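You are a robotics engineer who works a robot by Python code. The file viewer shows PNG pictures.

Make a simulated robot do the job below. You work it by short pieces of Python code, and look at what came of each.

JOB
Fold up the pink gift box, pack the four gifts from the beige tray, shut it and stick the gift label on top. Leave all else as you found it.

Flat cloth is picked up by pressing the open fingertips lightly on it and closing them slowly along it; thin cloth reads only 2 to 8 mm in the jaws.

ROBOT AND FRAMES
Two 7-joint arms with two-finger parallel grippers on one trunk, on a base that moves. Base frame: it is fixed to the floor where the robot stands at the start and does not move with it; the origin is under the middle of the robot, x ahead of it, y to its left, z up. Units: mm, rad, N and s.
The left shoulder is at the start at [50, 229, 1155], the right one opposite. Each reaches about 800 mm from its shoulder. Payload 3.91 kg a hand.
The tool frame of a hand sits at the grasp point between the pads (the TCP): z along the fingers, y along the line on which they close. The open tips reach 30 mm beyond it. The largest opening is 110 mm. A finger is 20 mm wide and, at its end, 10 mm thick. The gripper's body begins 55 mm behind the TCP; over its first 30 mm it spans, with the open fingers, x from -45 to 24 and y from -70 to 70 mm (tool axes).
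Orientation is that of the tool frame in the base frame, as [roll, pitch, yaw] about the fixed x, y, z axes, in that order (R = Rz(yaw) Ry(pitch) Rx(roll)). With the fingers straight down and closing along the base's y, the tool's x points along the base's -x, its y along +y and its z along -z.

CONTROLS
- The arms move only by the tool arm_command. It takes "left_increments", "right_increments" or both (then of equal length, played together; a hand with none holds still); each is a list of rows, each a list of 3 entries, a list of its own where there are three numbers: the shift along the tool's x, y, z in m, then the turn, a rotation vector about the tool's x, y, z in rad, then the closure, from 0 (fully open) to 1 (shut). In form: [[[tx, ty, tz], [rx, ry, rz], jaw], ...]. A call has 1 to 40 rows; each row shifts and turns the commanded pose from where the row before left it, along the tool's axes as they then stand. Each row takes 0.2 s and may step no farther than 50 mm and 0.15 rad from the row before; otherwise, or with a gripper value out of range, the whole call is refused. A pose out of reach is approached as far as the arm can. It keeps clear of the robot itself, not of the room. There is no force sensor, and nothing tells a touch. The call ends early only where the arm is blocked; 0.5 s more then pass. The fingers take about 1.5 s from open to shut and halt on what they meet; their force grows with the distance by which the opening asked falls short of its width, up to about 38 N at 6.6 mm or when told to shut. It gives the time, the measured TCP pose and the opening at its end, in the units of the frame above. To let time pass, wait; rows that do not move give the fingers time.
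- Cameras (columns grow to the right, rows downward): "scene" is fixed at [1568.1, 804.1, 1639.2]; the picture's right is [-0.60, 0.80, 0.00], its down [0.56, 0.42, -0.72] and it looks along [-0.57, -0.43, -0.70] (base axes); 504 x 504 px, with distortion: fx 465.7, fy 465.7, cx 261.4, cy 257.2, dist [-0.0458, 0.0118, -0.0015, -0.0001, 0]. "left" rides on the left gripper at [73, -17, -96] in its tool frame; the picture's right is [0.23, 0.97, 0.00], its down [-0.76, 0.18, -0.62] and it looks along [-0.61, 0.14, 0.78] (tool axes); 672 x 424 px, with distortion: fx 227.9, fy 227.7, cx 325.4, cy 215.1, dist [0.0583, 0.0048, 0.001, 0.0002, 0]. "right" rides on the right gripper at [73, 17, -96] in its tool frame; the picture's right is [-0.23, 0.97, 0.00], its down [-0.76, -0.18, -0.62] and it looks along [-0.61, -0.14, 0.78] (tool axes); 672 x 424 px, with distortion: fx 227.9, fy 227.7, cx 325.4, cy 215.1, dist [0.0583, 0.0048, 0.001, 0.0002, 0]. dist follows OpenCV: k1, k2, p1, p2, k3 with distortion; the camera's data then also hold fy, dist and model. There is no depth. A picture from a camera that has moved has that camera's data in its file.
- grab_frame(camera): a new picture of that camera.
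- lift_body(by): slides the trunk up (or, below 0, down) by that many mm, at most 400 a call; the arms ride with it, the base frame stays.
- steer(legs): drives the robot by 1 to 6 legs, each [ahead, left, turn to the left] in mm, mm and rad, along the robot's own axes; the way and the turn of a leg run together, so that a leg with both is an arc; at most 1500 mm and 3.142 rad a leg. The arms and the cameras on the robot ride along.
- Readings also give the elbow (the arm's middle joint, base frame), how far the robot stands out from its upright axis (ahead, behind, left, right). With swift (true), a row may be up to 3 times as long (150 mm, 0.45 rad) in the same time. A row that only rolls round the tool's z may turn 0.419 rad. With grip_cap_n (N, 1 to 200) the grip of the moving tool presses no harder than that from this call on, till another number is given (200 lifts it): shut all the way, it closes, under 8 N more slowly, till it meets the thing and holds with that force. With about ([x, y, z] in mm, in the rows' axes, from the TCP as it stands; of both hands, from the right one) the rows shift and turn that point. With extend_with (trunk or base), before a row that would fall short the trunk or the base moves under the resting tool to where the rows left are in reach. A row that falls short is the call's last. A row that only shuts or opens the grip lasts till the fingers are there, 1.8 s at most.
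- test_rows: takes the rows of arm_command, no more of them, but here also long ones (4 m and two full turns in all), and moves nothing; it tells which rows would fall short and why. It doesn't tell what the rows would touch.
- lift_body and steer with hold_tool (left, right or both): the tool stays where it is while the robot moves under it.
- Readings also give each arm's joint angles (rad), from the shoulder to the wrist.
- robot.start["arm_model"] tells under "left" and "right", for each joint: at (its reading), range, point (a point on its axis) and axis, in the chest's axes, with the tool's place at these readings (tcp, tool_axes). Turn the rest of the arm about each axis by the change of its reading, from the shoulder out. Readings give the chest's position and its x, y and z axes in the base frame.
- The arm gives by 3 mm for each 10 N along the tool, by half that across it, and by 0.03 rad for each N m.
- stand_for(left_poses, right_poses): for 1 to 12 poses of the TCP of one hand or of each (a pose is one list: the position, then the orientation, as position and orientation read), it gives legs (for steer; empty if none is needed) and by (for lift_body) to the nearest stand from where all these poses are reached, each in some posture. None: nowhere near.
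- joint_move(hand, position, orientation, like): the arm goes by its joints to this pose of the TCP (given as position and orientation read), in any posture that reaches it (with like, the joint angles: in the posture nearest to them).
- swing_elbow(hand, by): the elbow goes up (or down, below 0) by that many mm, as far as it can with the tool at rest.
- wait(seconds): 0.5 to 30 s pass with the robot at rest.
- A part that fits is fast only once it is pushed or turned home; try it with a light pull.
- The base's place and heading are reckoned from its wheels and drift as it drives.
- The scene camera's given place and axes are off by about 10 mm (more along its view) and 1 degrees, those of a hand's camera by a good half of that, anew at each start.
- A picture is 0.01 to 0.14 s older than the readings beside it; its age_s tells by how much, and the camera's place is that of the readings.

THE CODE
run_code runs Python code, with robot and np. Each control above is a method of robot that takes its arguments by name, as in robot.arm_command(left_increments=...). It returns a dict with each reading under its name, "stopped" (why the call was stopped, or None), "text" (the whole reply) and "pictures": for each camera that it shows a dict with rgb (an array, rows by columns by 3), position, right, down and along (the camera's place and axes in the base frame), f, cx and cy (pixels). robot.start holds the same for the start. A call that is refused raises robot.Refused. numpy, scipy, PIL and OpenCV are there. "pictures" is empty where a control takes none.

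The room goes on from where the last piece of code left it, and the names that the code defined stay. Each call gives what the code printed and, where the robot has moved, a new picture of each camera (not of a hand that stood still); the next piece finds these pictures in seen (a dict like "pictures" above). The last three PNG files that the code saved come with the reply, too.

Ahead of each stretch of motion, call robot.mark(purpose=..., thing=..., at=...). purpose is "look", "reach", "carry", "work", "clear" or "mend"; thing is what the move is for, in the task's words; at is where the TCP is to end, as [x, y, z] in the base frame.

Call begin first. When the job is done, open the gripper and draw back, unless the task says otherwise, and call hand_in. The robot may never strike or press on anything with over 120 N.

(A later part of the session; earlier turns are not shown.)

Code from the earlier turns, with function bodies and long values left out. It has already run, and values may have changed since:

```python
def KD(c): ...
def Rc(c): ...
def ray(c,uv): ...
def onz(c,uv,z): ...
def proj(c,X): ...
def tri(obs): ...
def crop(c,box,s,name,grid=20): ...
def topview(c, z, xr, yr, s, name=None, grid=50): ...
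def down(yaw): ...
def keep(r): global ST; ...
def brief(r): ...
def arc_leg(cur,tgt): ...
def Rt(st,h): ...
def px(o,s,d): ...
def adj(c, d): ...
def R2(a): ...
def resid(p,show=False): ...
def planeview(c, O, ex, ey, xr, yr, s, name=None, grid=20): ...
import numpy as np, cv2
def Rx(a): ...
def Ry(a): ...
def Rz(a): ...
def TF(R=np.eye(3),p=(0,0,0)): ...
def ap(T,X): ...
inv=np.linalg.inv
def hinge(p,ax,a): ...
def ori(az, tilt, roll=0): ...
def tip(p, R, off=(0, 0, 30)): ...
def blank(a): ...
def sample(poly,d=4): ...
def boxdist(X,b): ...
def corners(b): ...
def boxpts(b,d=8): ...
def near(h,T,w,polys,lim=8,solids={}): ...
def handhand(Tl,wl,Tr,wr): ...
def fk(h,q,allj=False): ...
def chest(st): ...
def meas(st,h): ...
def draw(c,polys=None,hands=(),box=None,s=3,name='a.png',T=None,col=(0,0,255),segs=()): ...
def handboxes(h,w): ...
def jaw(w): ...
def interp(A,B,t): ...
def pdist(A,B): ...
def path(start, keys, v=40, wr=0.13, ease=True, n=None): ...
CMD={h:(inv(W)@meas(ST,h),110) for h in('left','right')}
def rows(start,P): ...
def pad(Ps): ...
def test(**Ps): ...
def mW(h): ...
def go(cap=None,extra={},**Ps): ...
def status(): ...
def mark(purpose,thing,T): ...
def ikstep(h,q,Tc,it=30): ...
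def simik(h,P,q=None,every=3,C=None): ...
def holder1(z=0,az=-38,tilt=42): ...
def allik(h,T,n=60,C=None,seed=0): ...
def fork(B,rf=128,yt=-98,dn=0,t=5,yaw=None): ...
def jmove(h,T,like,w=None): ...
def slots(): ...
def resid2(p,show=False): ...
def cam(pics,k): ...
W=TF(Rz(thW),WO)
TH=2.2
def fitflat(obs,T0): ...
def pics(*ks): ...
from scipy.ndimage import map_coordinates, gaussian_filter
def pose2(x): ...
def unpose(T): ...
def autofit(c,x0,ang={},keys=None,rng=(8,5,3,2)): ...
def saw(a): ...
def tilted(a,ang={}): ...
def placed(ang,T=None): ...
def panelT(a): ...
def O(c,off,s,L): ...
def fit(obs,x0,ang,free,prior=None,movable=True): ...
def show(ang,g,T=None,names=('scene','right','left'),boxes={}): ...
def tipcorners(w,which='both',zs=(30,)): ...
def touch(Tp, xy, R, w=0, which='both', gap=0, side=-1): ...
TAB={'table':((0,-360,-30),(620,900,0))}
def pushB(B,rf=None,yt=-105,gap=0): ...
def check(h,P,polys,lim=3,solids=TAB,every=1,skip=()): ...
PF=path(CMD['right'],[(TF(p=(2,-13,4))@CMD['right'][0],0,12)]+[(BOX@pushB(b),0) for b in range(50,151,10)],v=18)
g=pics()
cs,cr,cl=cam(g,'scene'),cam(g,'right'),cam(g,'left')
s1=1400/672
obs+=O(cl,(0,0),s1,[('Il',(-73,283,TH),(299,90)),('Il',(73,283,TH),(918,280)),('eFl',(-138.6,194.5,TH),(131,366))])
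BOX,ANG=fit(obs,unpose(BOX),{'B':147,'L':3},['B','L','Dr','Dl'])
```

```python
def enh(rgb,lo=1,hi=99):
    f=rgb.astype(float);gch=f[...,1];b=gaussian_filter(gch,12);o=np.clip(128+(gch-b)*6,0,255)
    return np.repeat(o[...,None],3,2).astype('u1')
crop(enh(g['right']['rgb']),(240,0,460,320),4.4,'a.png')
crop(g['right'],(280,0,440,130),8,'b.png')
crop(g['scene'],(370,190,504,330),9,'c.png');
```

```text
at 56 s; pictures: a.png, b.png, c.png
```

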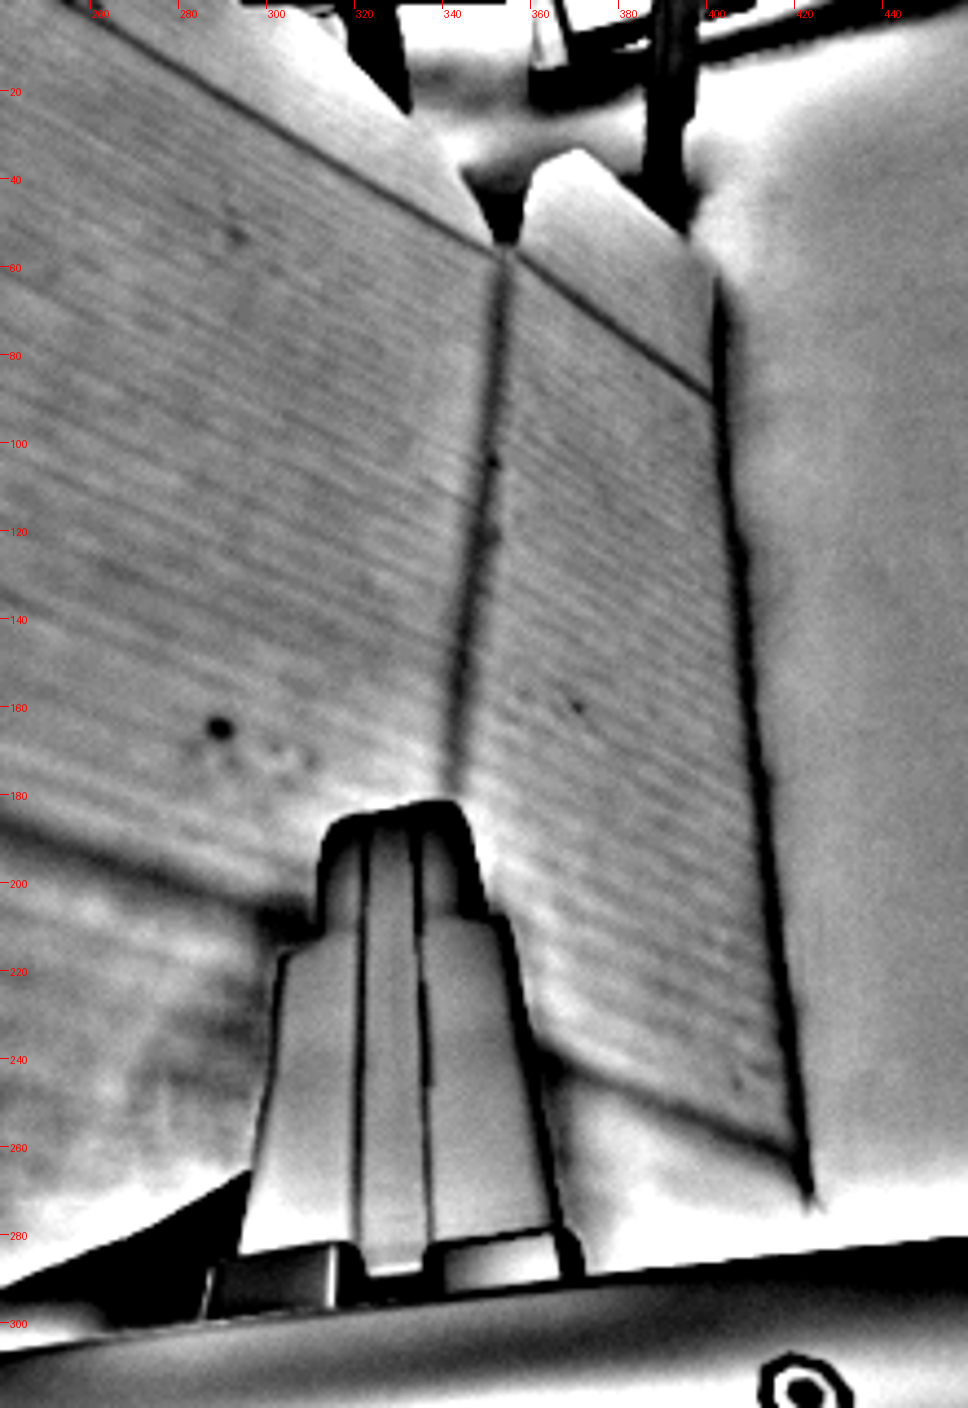

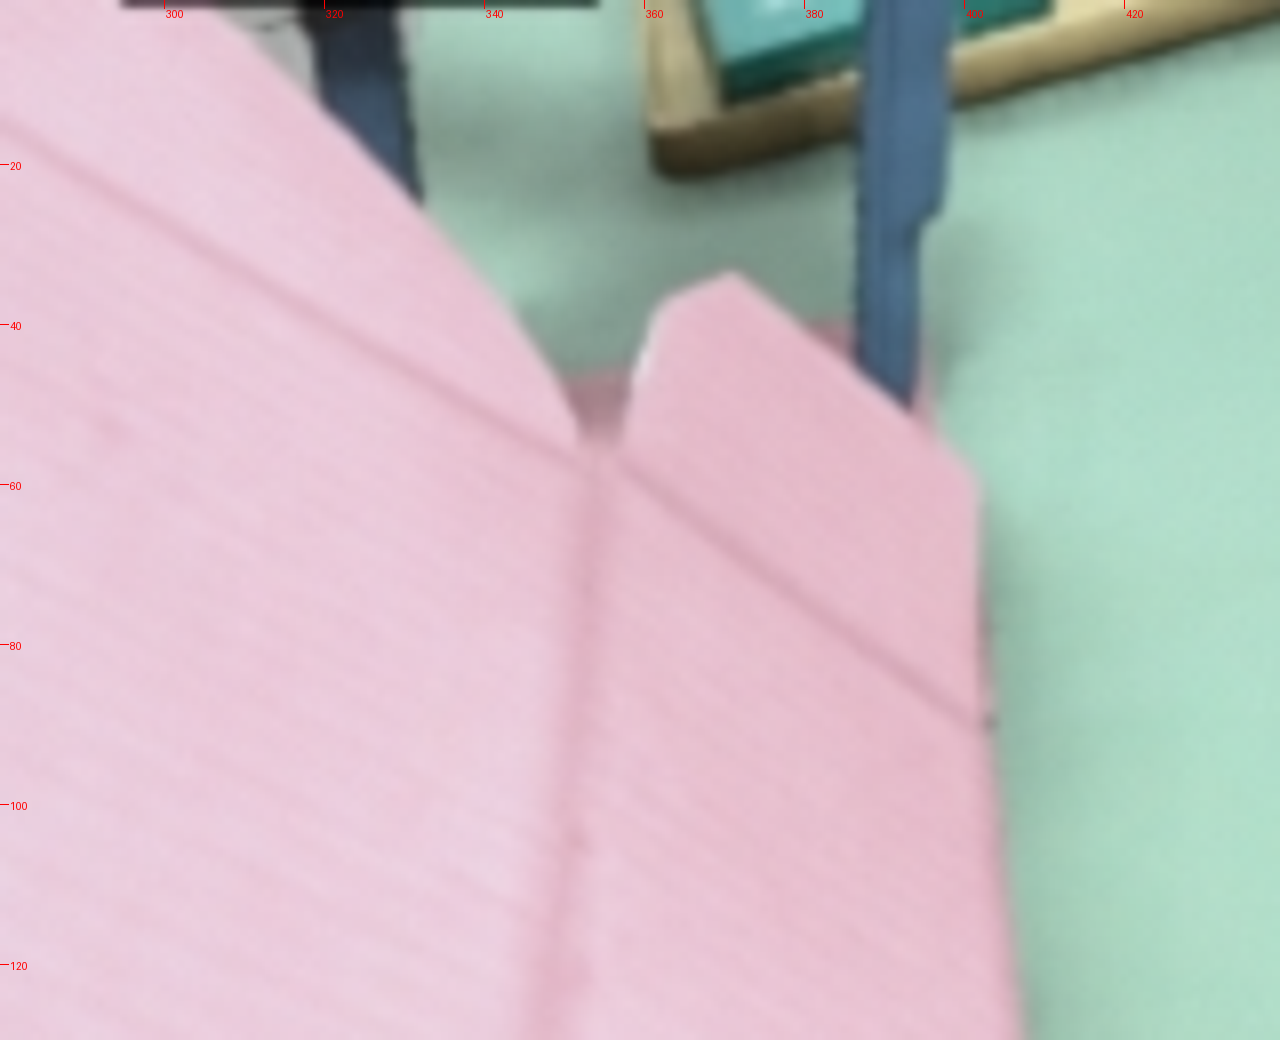

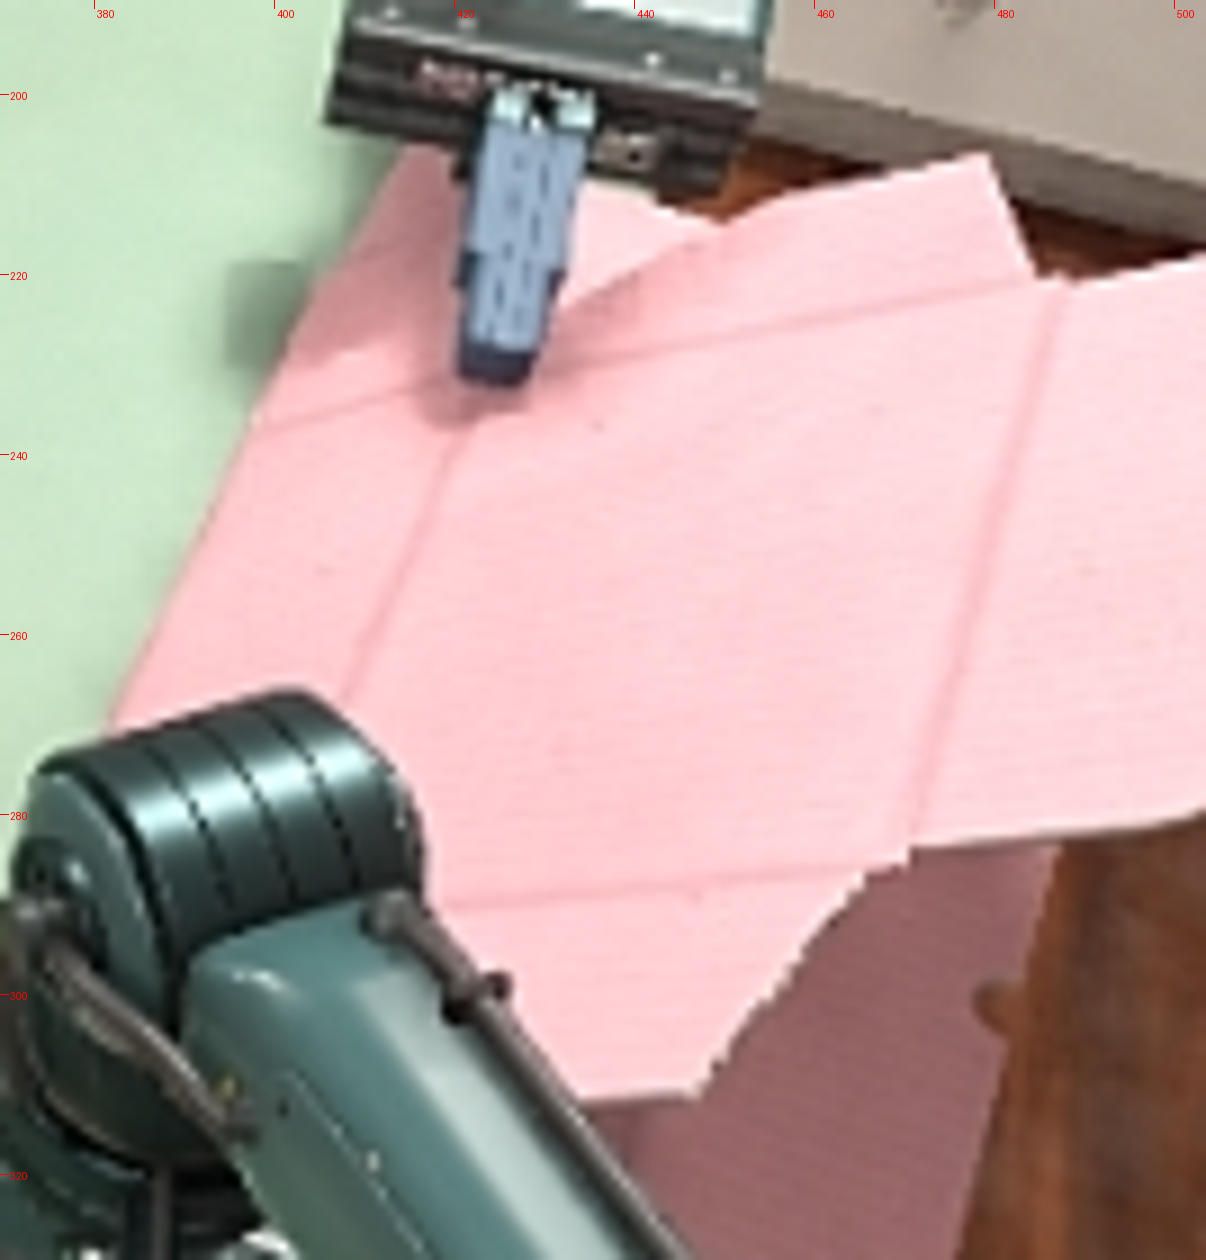

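```python
def triW(*obs):
    X,e=tri(list(obs));return ap(inv(W),X),e
def U(off,s,uv): return np.array([off[0]+uv[0]/s-.5,off[1]+uv[1]/s-.5])
R_=lambda uv:(cr,U((240,0),4.4,uv));S_=lambda uv:(cs,U((370,190),9,uv))
for nm,a,b in[('lid speck',R_((219,728)),S_((599,426))),('wall speck',R_((577,708)),S_((326,570))),('back crease R',R_((797,1162)),S_((250,432))),('lid corner',(cr,U((0,0),s1,(48,243))),S_((1060,275)))]:
    X,e=triW(a,b);print(nm,X,ap(inv(BOX),X),e)
print(ap(mW('right'),tipcorners(0)))
```

```text
lid speck [  4.  -78.1  76.2] [-13.5 -78.1  76.2] [array([ 0.4, -0. ]), array([ 0.1, -0. ])]
wall speck [ 60.2 -39.9  36.1] [ 39.7 -36.   36.1] [array([ 0.1, -0. ]), array([0.1, 0. ])]
back crease R [  91.5 -123.7    4.3] [  77.  -117.2    4.3] [array([1.6, 0. ]), array([0.4, 0.2])]
lid corner [ -90.4 -102.9  140.6] [-105.9 -109.7  140.6] [array([2.8, 0.6]), array([ 0.2, -0.2])]
[[  21.6 -109.6   59.1]
 [  41.5 -107.5   59.4]
 [  20.8 -103.9   78.3]
 [  40.7 -101.8   78.5]]
at 56 s; pictures: none, as the robot has not moved
```

```python
PF=path(CMD['right'],[(BOX@pushB(146,rf=92,yt=-104),0),(BOX@pushB(152,rf=87,yt=-104),0)],v=8)
check('right',PF,placed({'B':152,'L':4}),3,skip=('t:L','t:Dr','t:B'))
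mark('work','pink gift box',BOX@pushB(174,rf=82))
go(right=PF)
```

```text
left W [ 59.2 238.   32.8] err [ 0.  -0.8  6.7] rot [ 0.2 -0.2 -0.7] w 79.8 q [1.02, 0.98, -1.25, 1.86, 1.32, -1.44, -0.75]
right W [  26.  -133.1   71. ] err [-0.2  0.7  7.2] rot [ 1.4 -0.7 -0.3] w 0.1 q [0.62, 0.92, -0.96, 1.69, -0.82, 1.02, -1.55]
t 57.0 chest [-377.4    3.4  335.9]
at 57 s; pictures: scene, right
```

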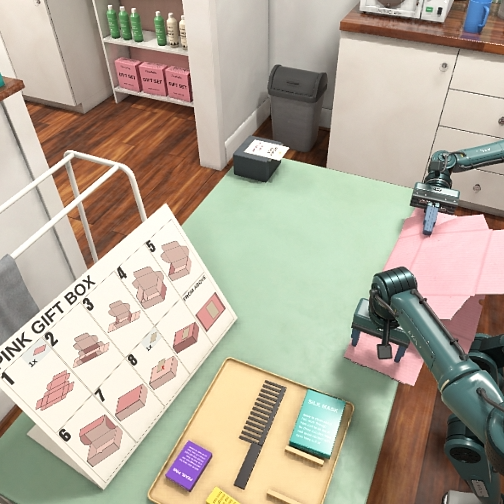

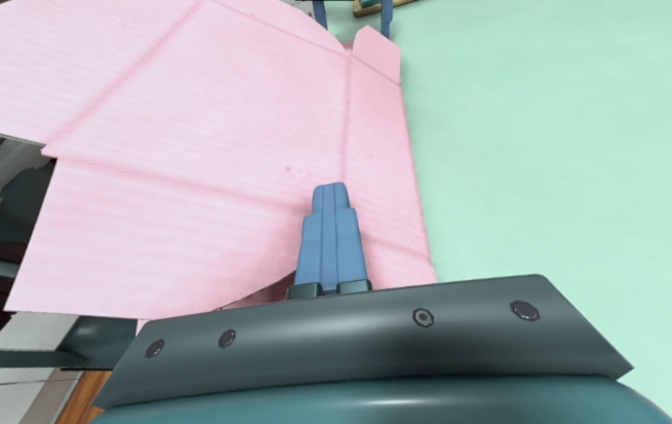

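```python
g=pics();cs,cr,cl=cam(g,'scene'),cam(g,'right'),cam(g,'left')
crop(enh(g['right']['rgb']),(0,0,460,320),3,'a.png')
crop(enh(g['scene']['rgb']),(370,190,504,330),9,'b.png');crop(g['scene'],(330,190,504,400),6,'c.png');
```

```text
at 59 s; pictures: a.png, b.png, c.png
```

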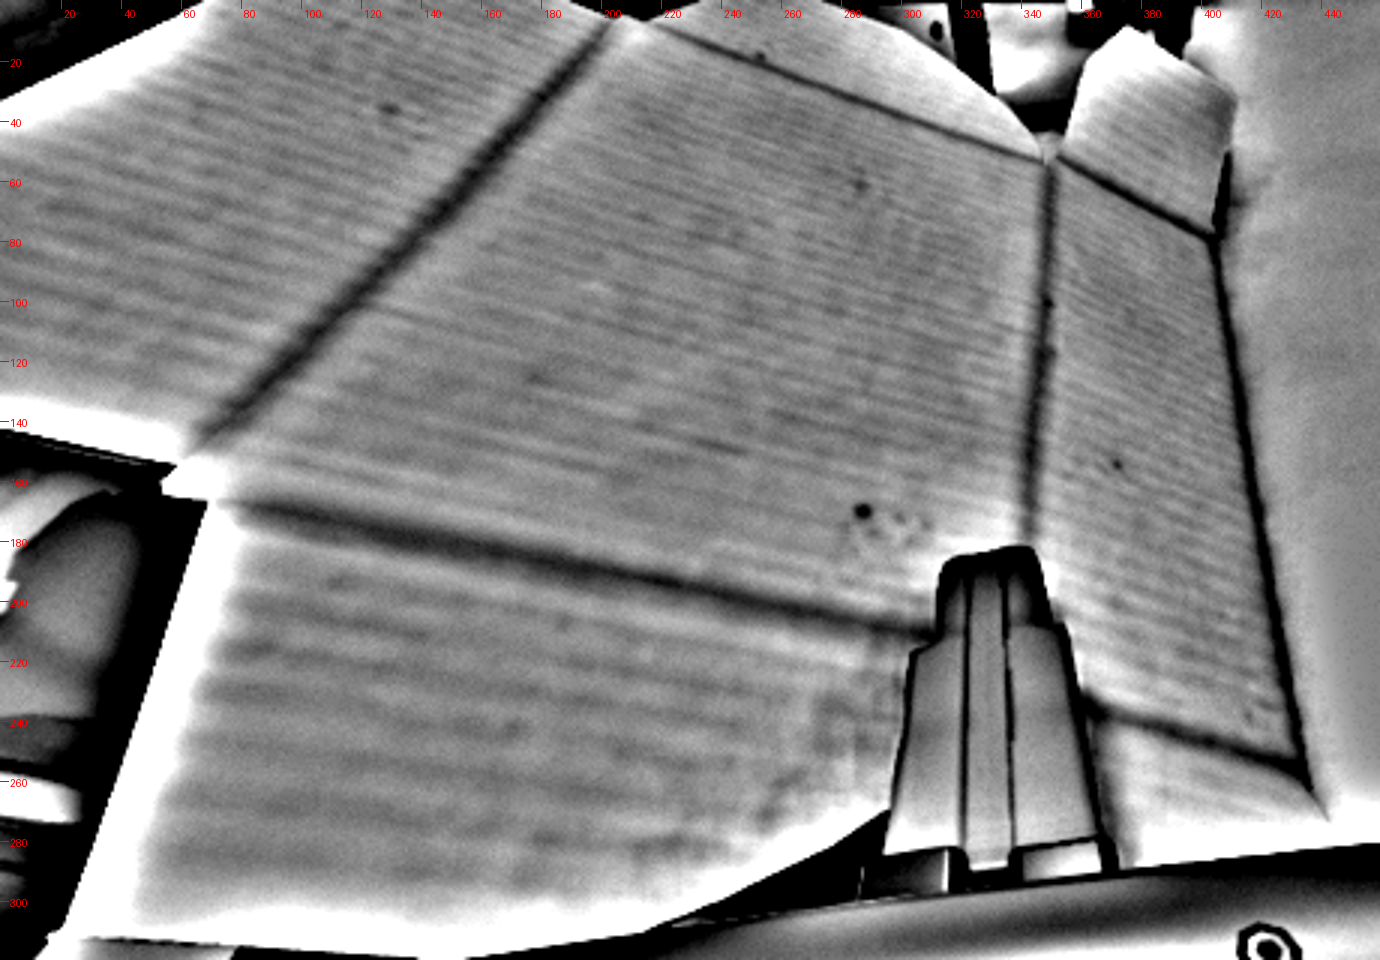

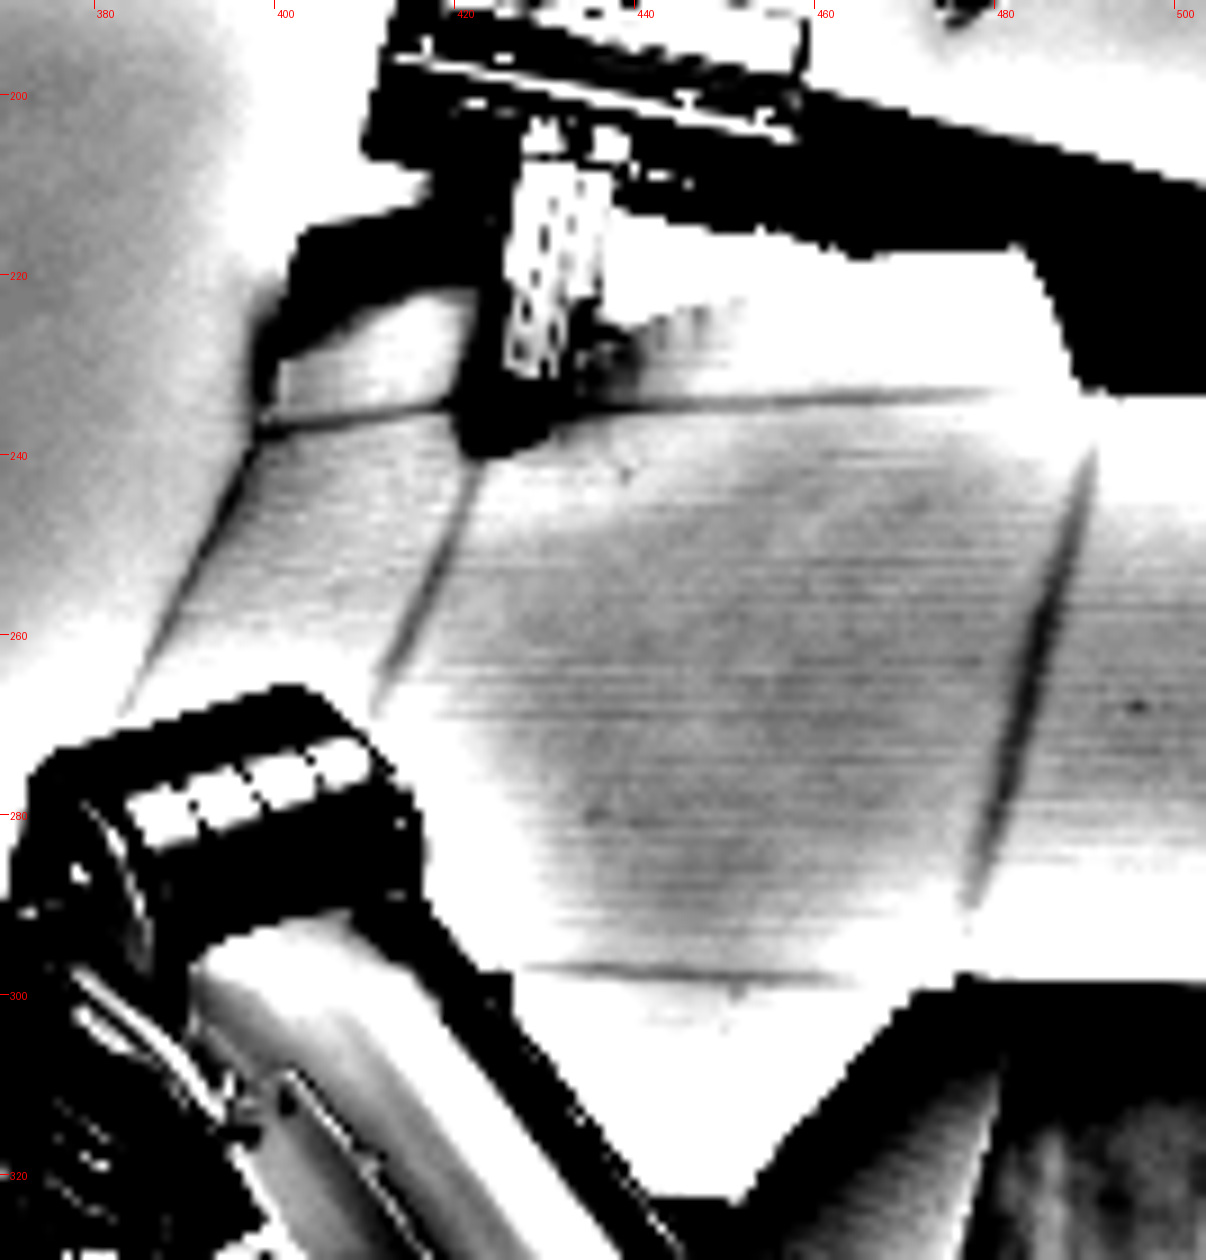

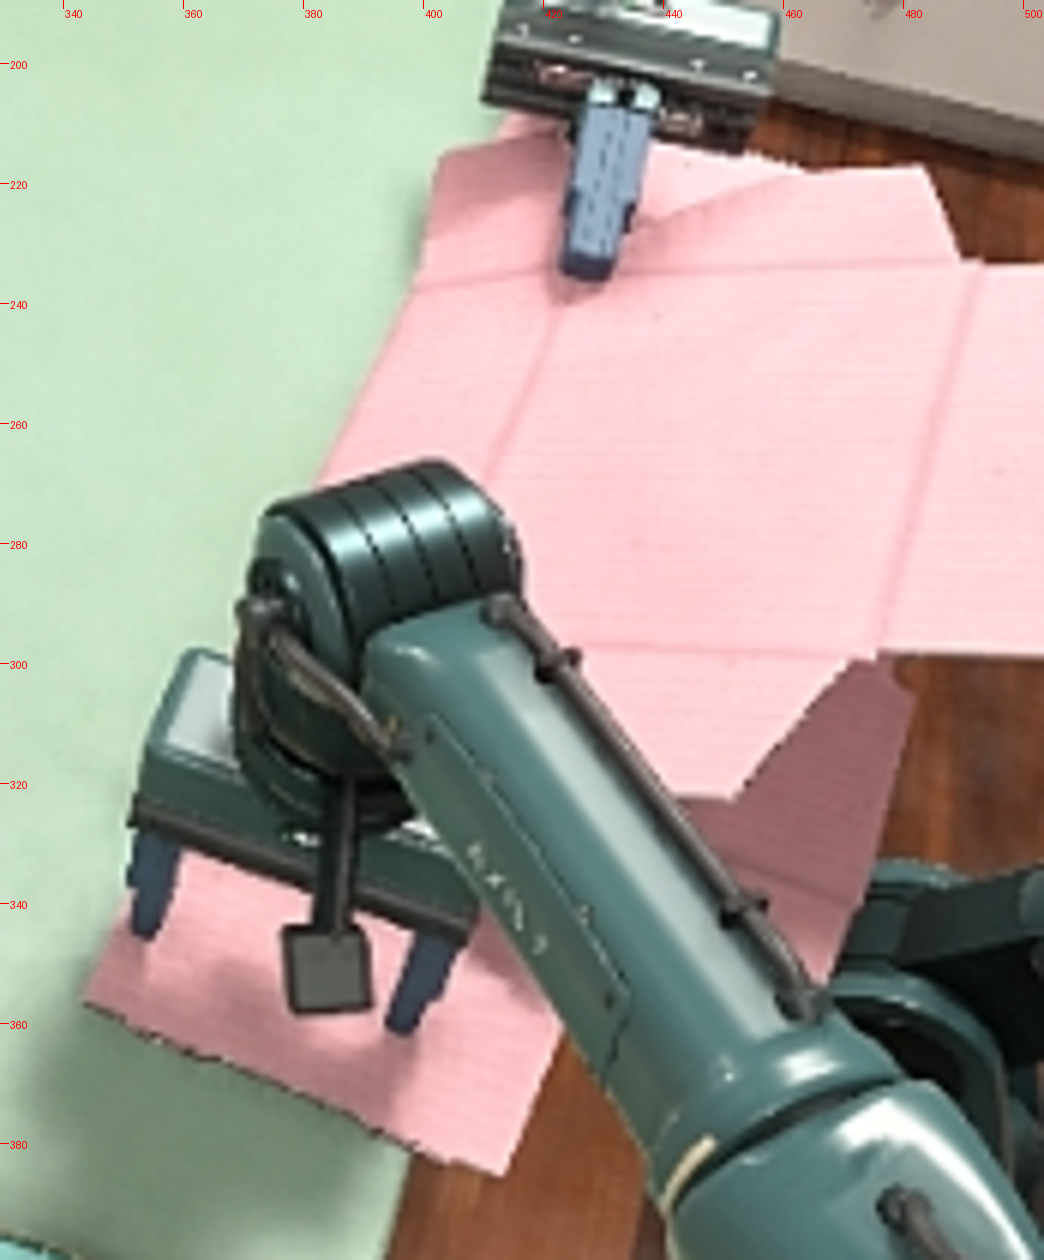

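```python
r=robot.grab_frame(camera='right');print(r['text'])
if 'left_position' in r: keep(r);status()
R_=lambda uv:(cr,U((0,0),3,uv));S_=lambda uv:(cs,U((370,190),9,uv))
for nm,a,b in[('lid speck',R_((863,511)),S_((627,473))),('lid speck2',R_((860,186)),S_((597,816))),('back crease R',R_((1305,775)),S_((256,433))),('lid corner',R_((163,487)),S_((1118,394))),('tuck speck',R_((389,109)),S_((1137,706)))]:
    X,e=triW(a,b);print(nm,X,ap(inv(BOX),X),e)
print(cr['position'],seen['right']['position'],g['right']['position'])
```

```text
taken
lid speck [ -6.6 -76.8  64.4] [-24.2 -77.6  64.4] [array([ 0.7, -0. ]), array([ 0.2, -0. ])]
lid speck2 [-17.8  62.   74.3] [-45.4  60.   74.3] [array([ 0.2, -0. ]), array([0.1, 0. ])]
back crease R [  89.9 -124.6    3.6] [  75.5 -118.3    3.6] [array([ 1.6, -0. ]), array([0.4, 0.2])]
lid corner [-113.5  -98.9  111.6] [-129.2 -107.4  111.6] [array([0.3, 0. ]), array([ 0., -0.])]
tuck speck [-123.4   28.5  123.4] [-148.4   19.   123.4] [array([0.6, 0.2]), array([ 0.1, -0.1])]
[571.3 570.5 992.4] [563.  562.8 990. ] [565.3 565.9 987.4]
at 59 s; pictures: none, as the robot has not moved
```

```python
keep(robot.wait(seconds=1));status()
```

```text
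left W [ 59.2 238.1  32.8] err [ 0.1 -0.7  6.7] rot [ 0.2 -0.2 -0.7] w 79.8 q [1.02, 0.98, -1.25, 1.86, 1.32, -1.44, -0.75]
right W [  24.7 -133.2   68.7] err [-1.6  0.7  4.9] rot [ 0.9 -0.3  0.1] w 0.1 q [0.62, 0.92, -0.96, 1.69, -0.83, 1.02, -1.55]
t 60.0 chest [-377.2    3.4  335.7]
at 60 s; pictures: scene, right
```

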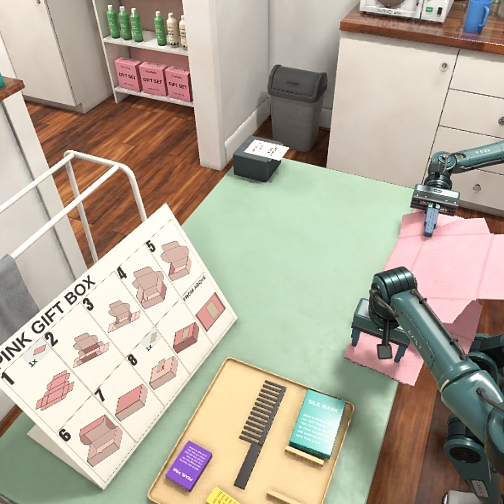

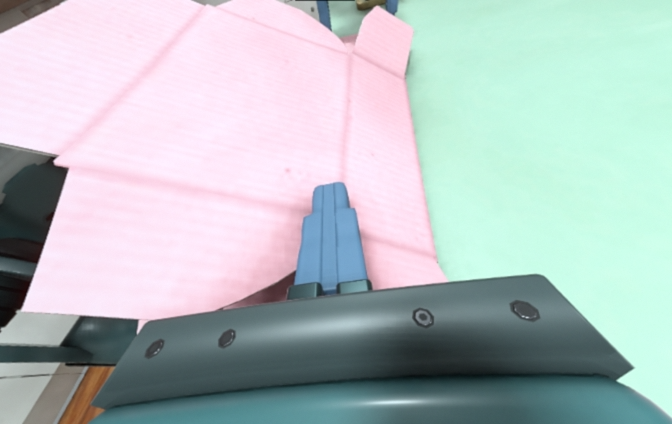

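```python
PF=path(CMD['right'],[(BOX@pushB(b,rf=np.interp(b,[70,150],[108,90]),yt=-107),0) for b in(140,128,115,100,85,70,62)],v=20)
mark('clear','pink gift box',PF[-1][0])
go(right=PF)
g=pics();ANG={'B':75,'L':4,'eBl':-10,'eBr':-10};show(ANG,g,names=('scene','right'),boxes={'scene':(280,110,504,400)})
```

```text
left W [ 59.3 238.   32.8] err [ 0.2 -0.7  6.7] rot [ 0.3 -0.  -0.6] w 79.8 q [1.02, 0.99, -1.25, 1.86, 1.32, -1.44, -0.74]
right W [ 155.4 -149.    92.7] err [ 0.6 -1.   1. ] rot [ 0.2 -0.3  0.2] w 0.1 q [0.76, 0.63, -0.87, 1.13, -0.64, 1.2, -1.7]
t 62.2 chest [-376.7    2.4  336.1]
at 62 s; pictures: scene, right, a.png, b.png
```

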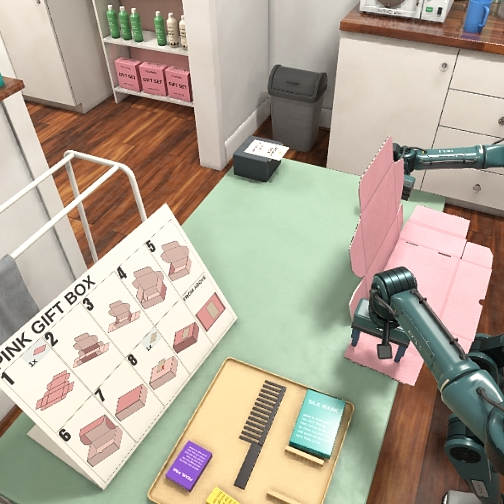

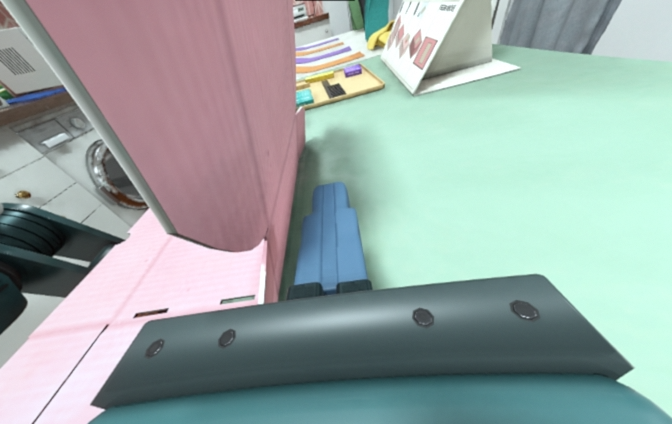

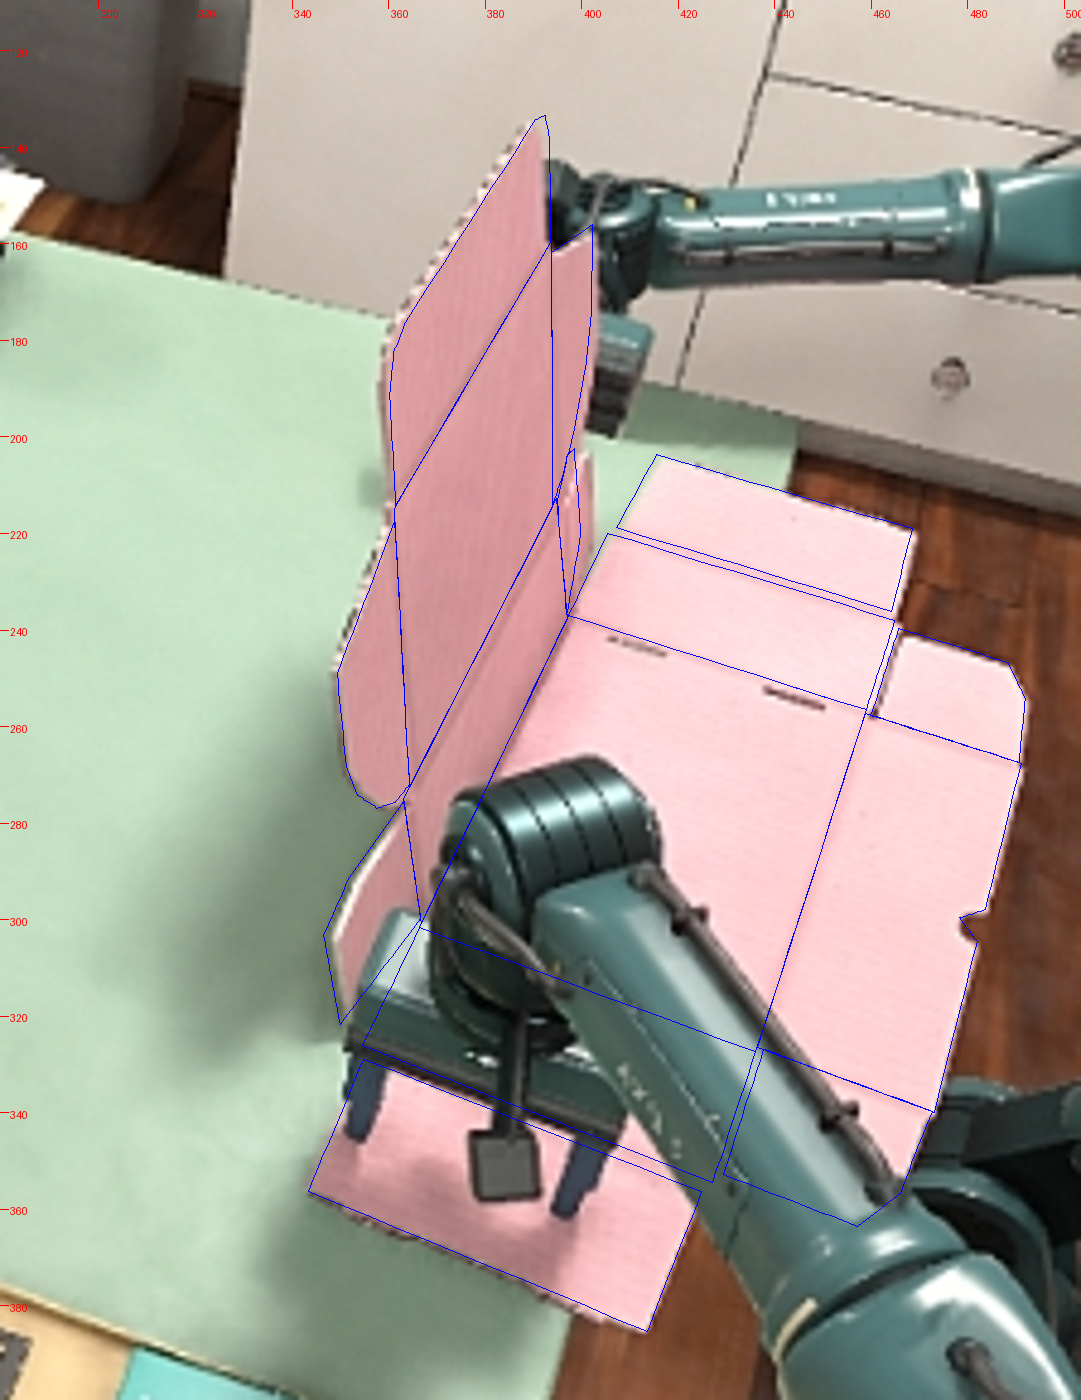

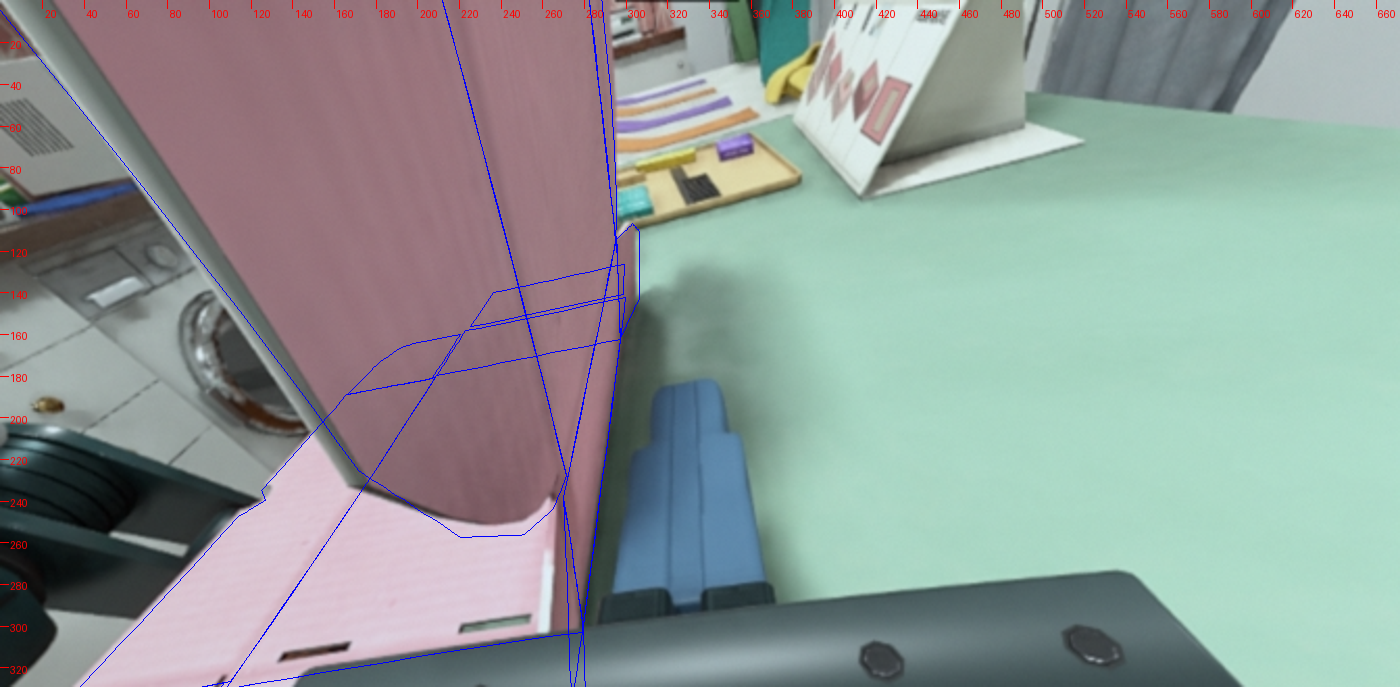

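```python
cs,cr=cam(g,'scene'),cam(g,'right')
obs=O(cs,(280,110),1400/290,[('base',(57.8,-116.8),(608,638)),('base',(25.6,-116.8),(666,654)),('base',(-25.6,-116.8),(765,689)),('base',(-57.8,-116.8),(825,707)),('Ir',(73,-283),(657,456)),('Ir',(-73,-283),(916,531)),('Il',(73,283),(306,1193)),('Il',(-73,283),(648,1332)),('eFr',(-138.6,-194.5),(1010,664)),('Dl',(281,184),(333,675)),('Dr',(281,-184),(594,232)),('eBl',(138.6,194.5),(334,938)),('eBr',(138.6,-194.5),(586,456))])
obs+=O(cr,(0,0),s1,[('base',(57.8,-116.8,TH),(531,619)),('base',(25.6,-116.8,TH),(460,629)),('base',(-25.6,-116.8,TH),(350,647)),('base',(-57.8,-116.8,TH),(280,657)),('B',(157.5,-112),(557,495))])
BOX,ANG=fit(obs,unpose(BOX),ANG,['B','L','eBl','eBr','Dr'])
def hold(bx,by,az=0,tilt=0,z=0): return tip((bx,by,TH+z),ori(az,tilt),(10,0,30)) if tilt else tip((bx,by,TH+z),ori(az,0))
Hn=BOX@hold(33,55)
kL=[(TF(p=(0,0,24))@CMD['left'][0],80,12),(BOX@hold(5,160,-45,3,24),86),(BOX@hold(20,62,-5,0,20),90),(TF(p=(0,0,6))@Hn,90,20),(TF(p=(0,0,-8))@Hn,90,7)]
PL=path(CMD['left'],kL,wr=.145);check('left',PL,placed(ANG),6,skip=('t:base','t:Il','t:table','t:Sl'))
def earB(e,s=-1,B=80,gap=0,d=56,r=24):
    n='r' if s<0 else 'l'
    az=np.interp(e,[0,60,110,165],[97,88,72,55]);p=np.interp(e,[0,90,165],[24,24,24])
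    return touch(panelT({'B':B,'eB'+n:e})['eB'+n],(79+r,s*(120+d)),ori(-s*az,90-p,180),gap=gap)
for e in(-8,0,20,45,70,90,110,130,150,160):
    print(e,earB(e)[:3,3],{k:v for k,v in near('right',BOX@earB(e),0,placed(dict(ANG,B=80,eBr=e)),6,TAB).items()},handhand(Hn,90,BOX@earB(e),0))
```

```text
pose [21.9  1.4 -4.5] {'B': 76.1, 'L': 1.4, 'eBl': -7.2, 'eBr': -7.7, 'Dr': 0.1} 
res [-0.2  0.1  0.1  0.8 -0.3 -0.   0.1  0.4  0.8  0.6  0.1  0.7  0.1  0.1 -0.6  0.8  0.3  0.7 -0.   0.2  0.  -1.  -0.2  0.6  0.  -0.8  0.2  0.4  0.3  0.7 -0.1
  0.4  0.1  1.  -0.  -9.1]
-8 [ 106.3 -200.9   33.4] {'f-t:eBr': -0.6, 'f-r:eBr': 0.1} 171.3
0 [  99.3 -203.2   34.7] {'f-t:eBr': 1.5, 'f-r:eBr': 1.6} 171.8
20 [  78.5 -204.5   38.1] {'f-t:eBr': 1.4} 169.2
45 [  52.7 -195.5   42.3] {'f-t:eBr': 1.7} 158.4
70 [  32.1 -175.4   45.5] {'f+t:eBr': 5.7, 'f-t:eBr': 1.3} 137.6
90 [  22.5 -153.9   46.7] {'f+t:eBr': 3.7, 'f-t:eBr': 1.8} 116.2
110 [  21.2 -131.5   46.4] {'f+t:eBr': 1.1, 'f-t:eBr': 1.9} 93.5
130 [  25.5 -114.1   45.1] {'f+t:eBr': 1.4, 'f-t:eBr': 4.4} 76.4
150 [ 34.9 -99.2  43. ] {'f+t:eBr': 1.9} 62.1
160 [ 41.2 -93.2  41.7] {'f+t:eBr': 1.5} 57.0
at 62 s; pictures: none, as the robot has not moved
```

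```python
PR=path(CMD['right'],[(BOX@TF(p=(12,-10,25))@earB(-8,B=76,gap=10),0),(BOX@earB(-8,B=76,gap=8),0,20)],v=25)
check('right',PR,placed(ANG),4)
es=[0,15,30,45,60,75,90,105,120,135,148,160]
Bs=lambda e:np.interp(e,[0,40,90,160],[78,84,78,68])
PE=path(PR[-1],[(BOX@earB(e,B=Bs(e)),0) for e in es],v=13);PE+=[PE[-1]]*3
PE+=path(PE[-1],[(BOX@earB(e,B=Bs(e),gap=gp),0) for e,gp in((145,0),(125,0),(105,0),(85,0),(75,6))],v=20)
test(left=PL,right=PR);test(right=PR[-1:]+PE[::3])
mark('reach','pink gift box',Hn)
go(left=PL,right=PR)
mark('work','pink gift box',PE[-1][0])
go(right=PE)
g=pics();ANG.update(eBr=88);show(ANG,g,boxes={'scene':(330,110,504,400)})
```

```text
5 [ 121.7 -206.8   29.7] {'f-r:eBr': 1.9}
every row is in reach
every row is in reach
left W [58.2 52.3 32.9] err [-0.9 -1.3  8.7] rot [ 0.1 -0.2  0. ] w 89.5 q [1.02, 0.4, -1.24, 1.7, 1.08, -1.72, 1.14]
right W [ 121.4 -207.2   28.9] err [-0.3 -0.4 -0.8] rot [-0.1 -0.2 -0.2] w 0.1 q [0.82, 0.75, -1.0, 1.12, -0.86, 1.3, -1.7]
t 66.2 chest [-377.3    3.9  335.6]
left W [58.3 52.3 32.9] err [-0.8 -1.4  8.7] rot [ 0.1 -0.2  0. ] w 89.7 q [1.02, 0.4, -1.24, 1.7, 1.08, -1.72, 1.13]
right W [  38.3 -178.7   47.4] err [-0.3 -2.1  1.6] rot [ 0.3 -0.3 -0.1] w 0.1 q [0.62, 1.09, -1.07, 1.77, -0.79, 0.74, -1.53]
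t 72.1 chest [-377.4    4.6  336.5]
at 72 s; pictures: scene, right, left, a.png, b.png, c.png
```

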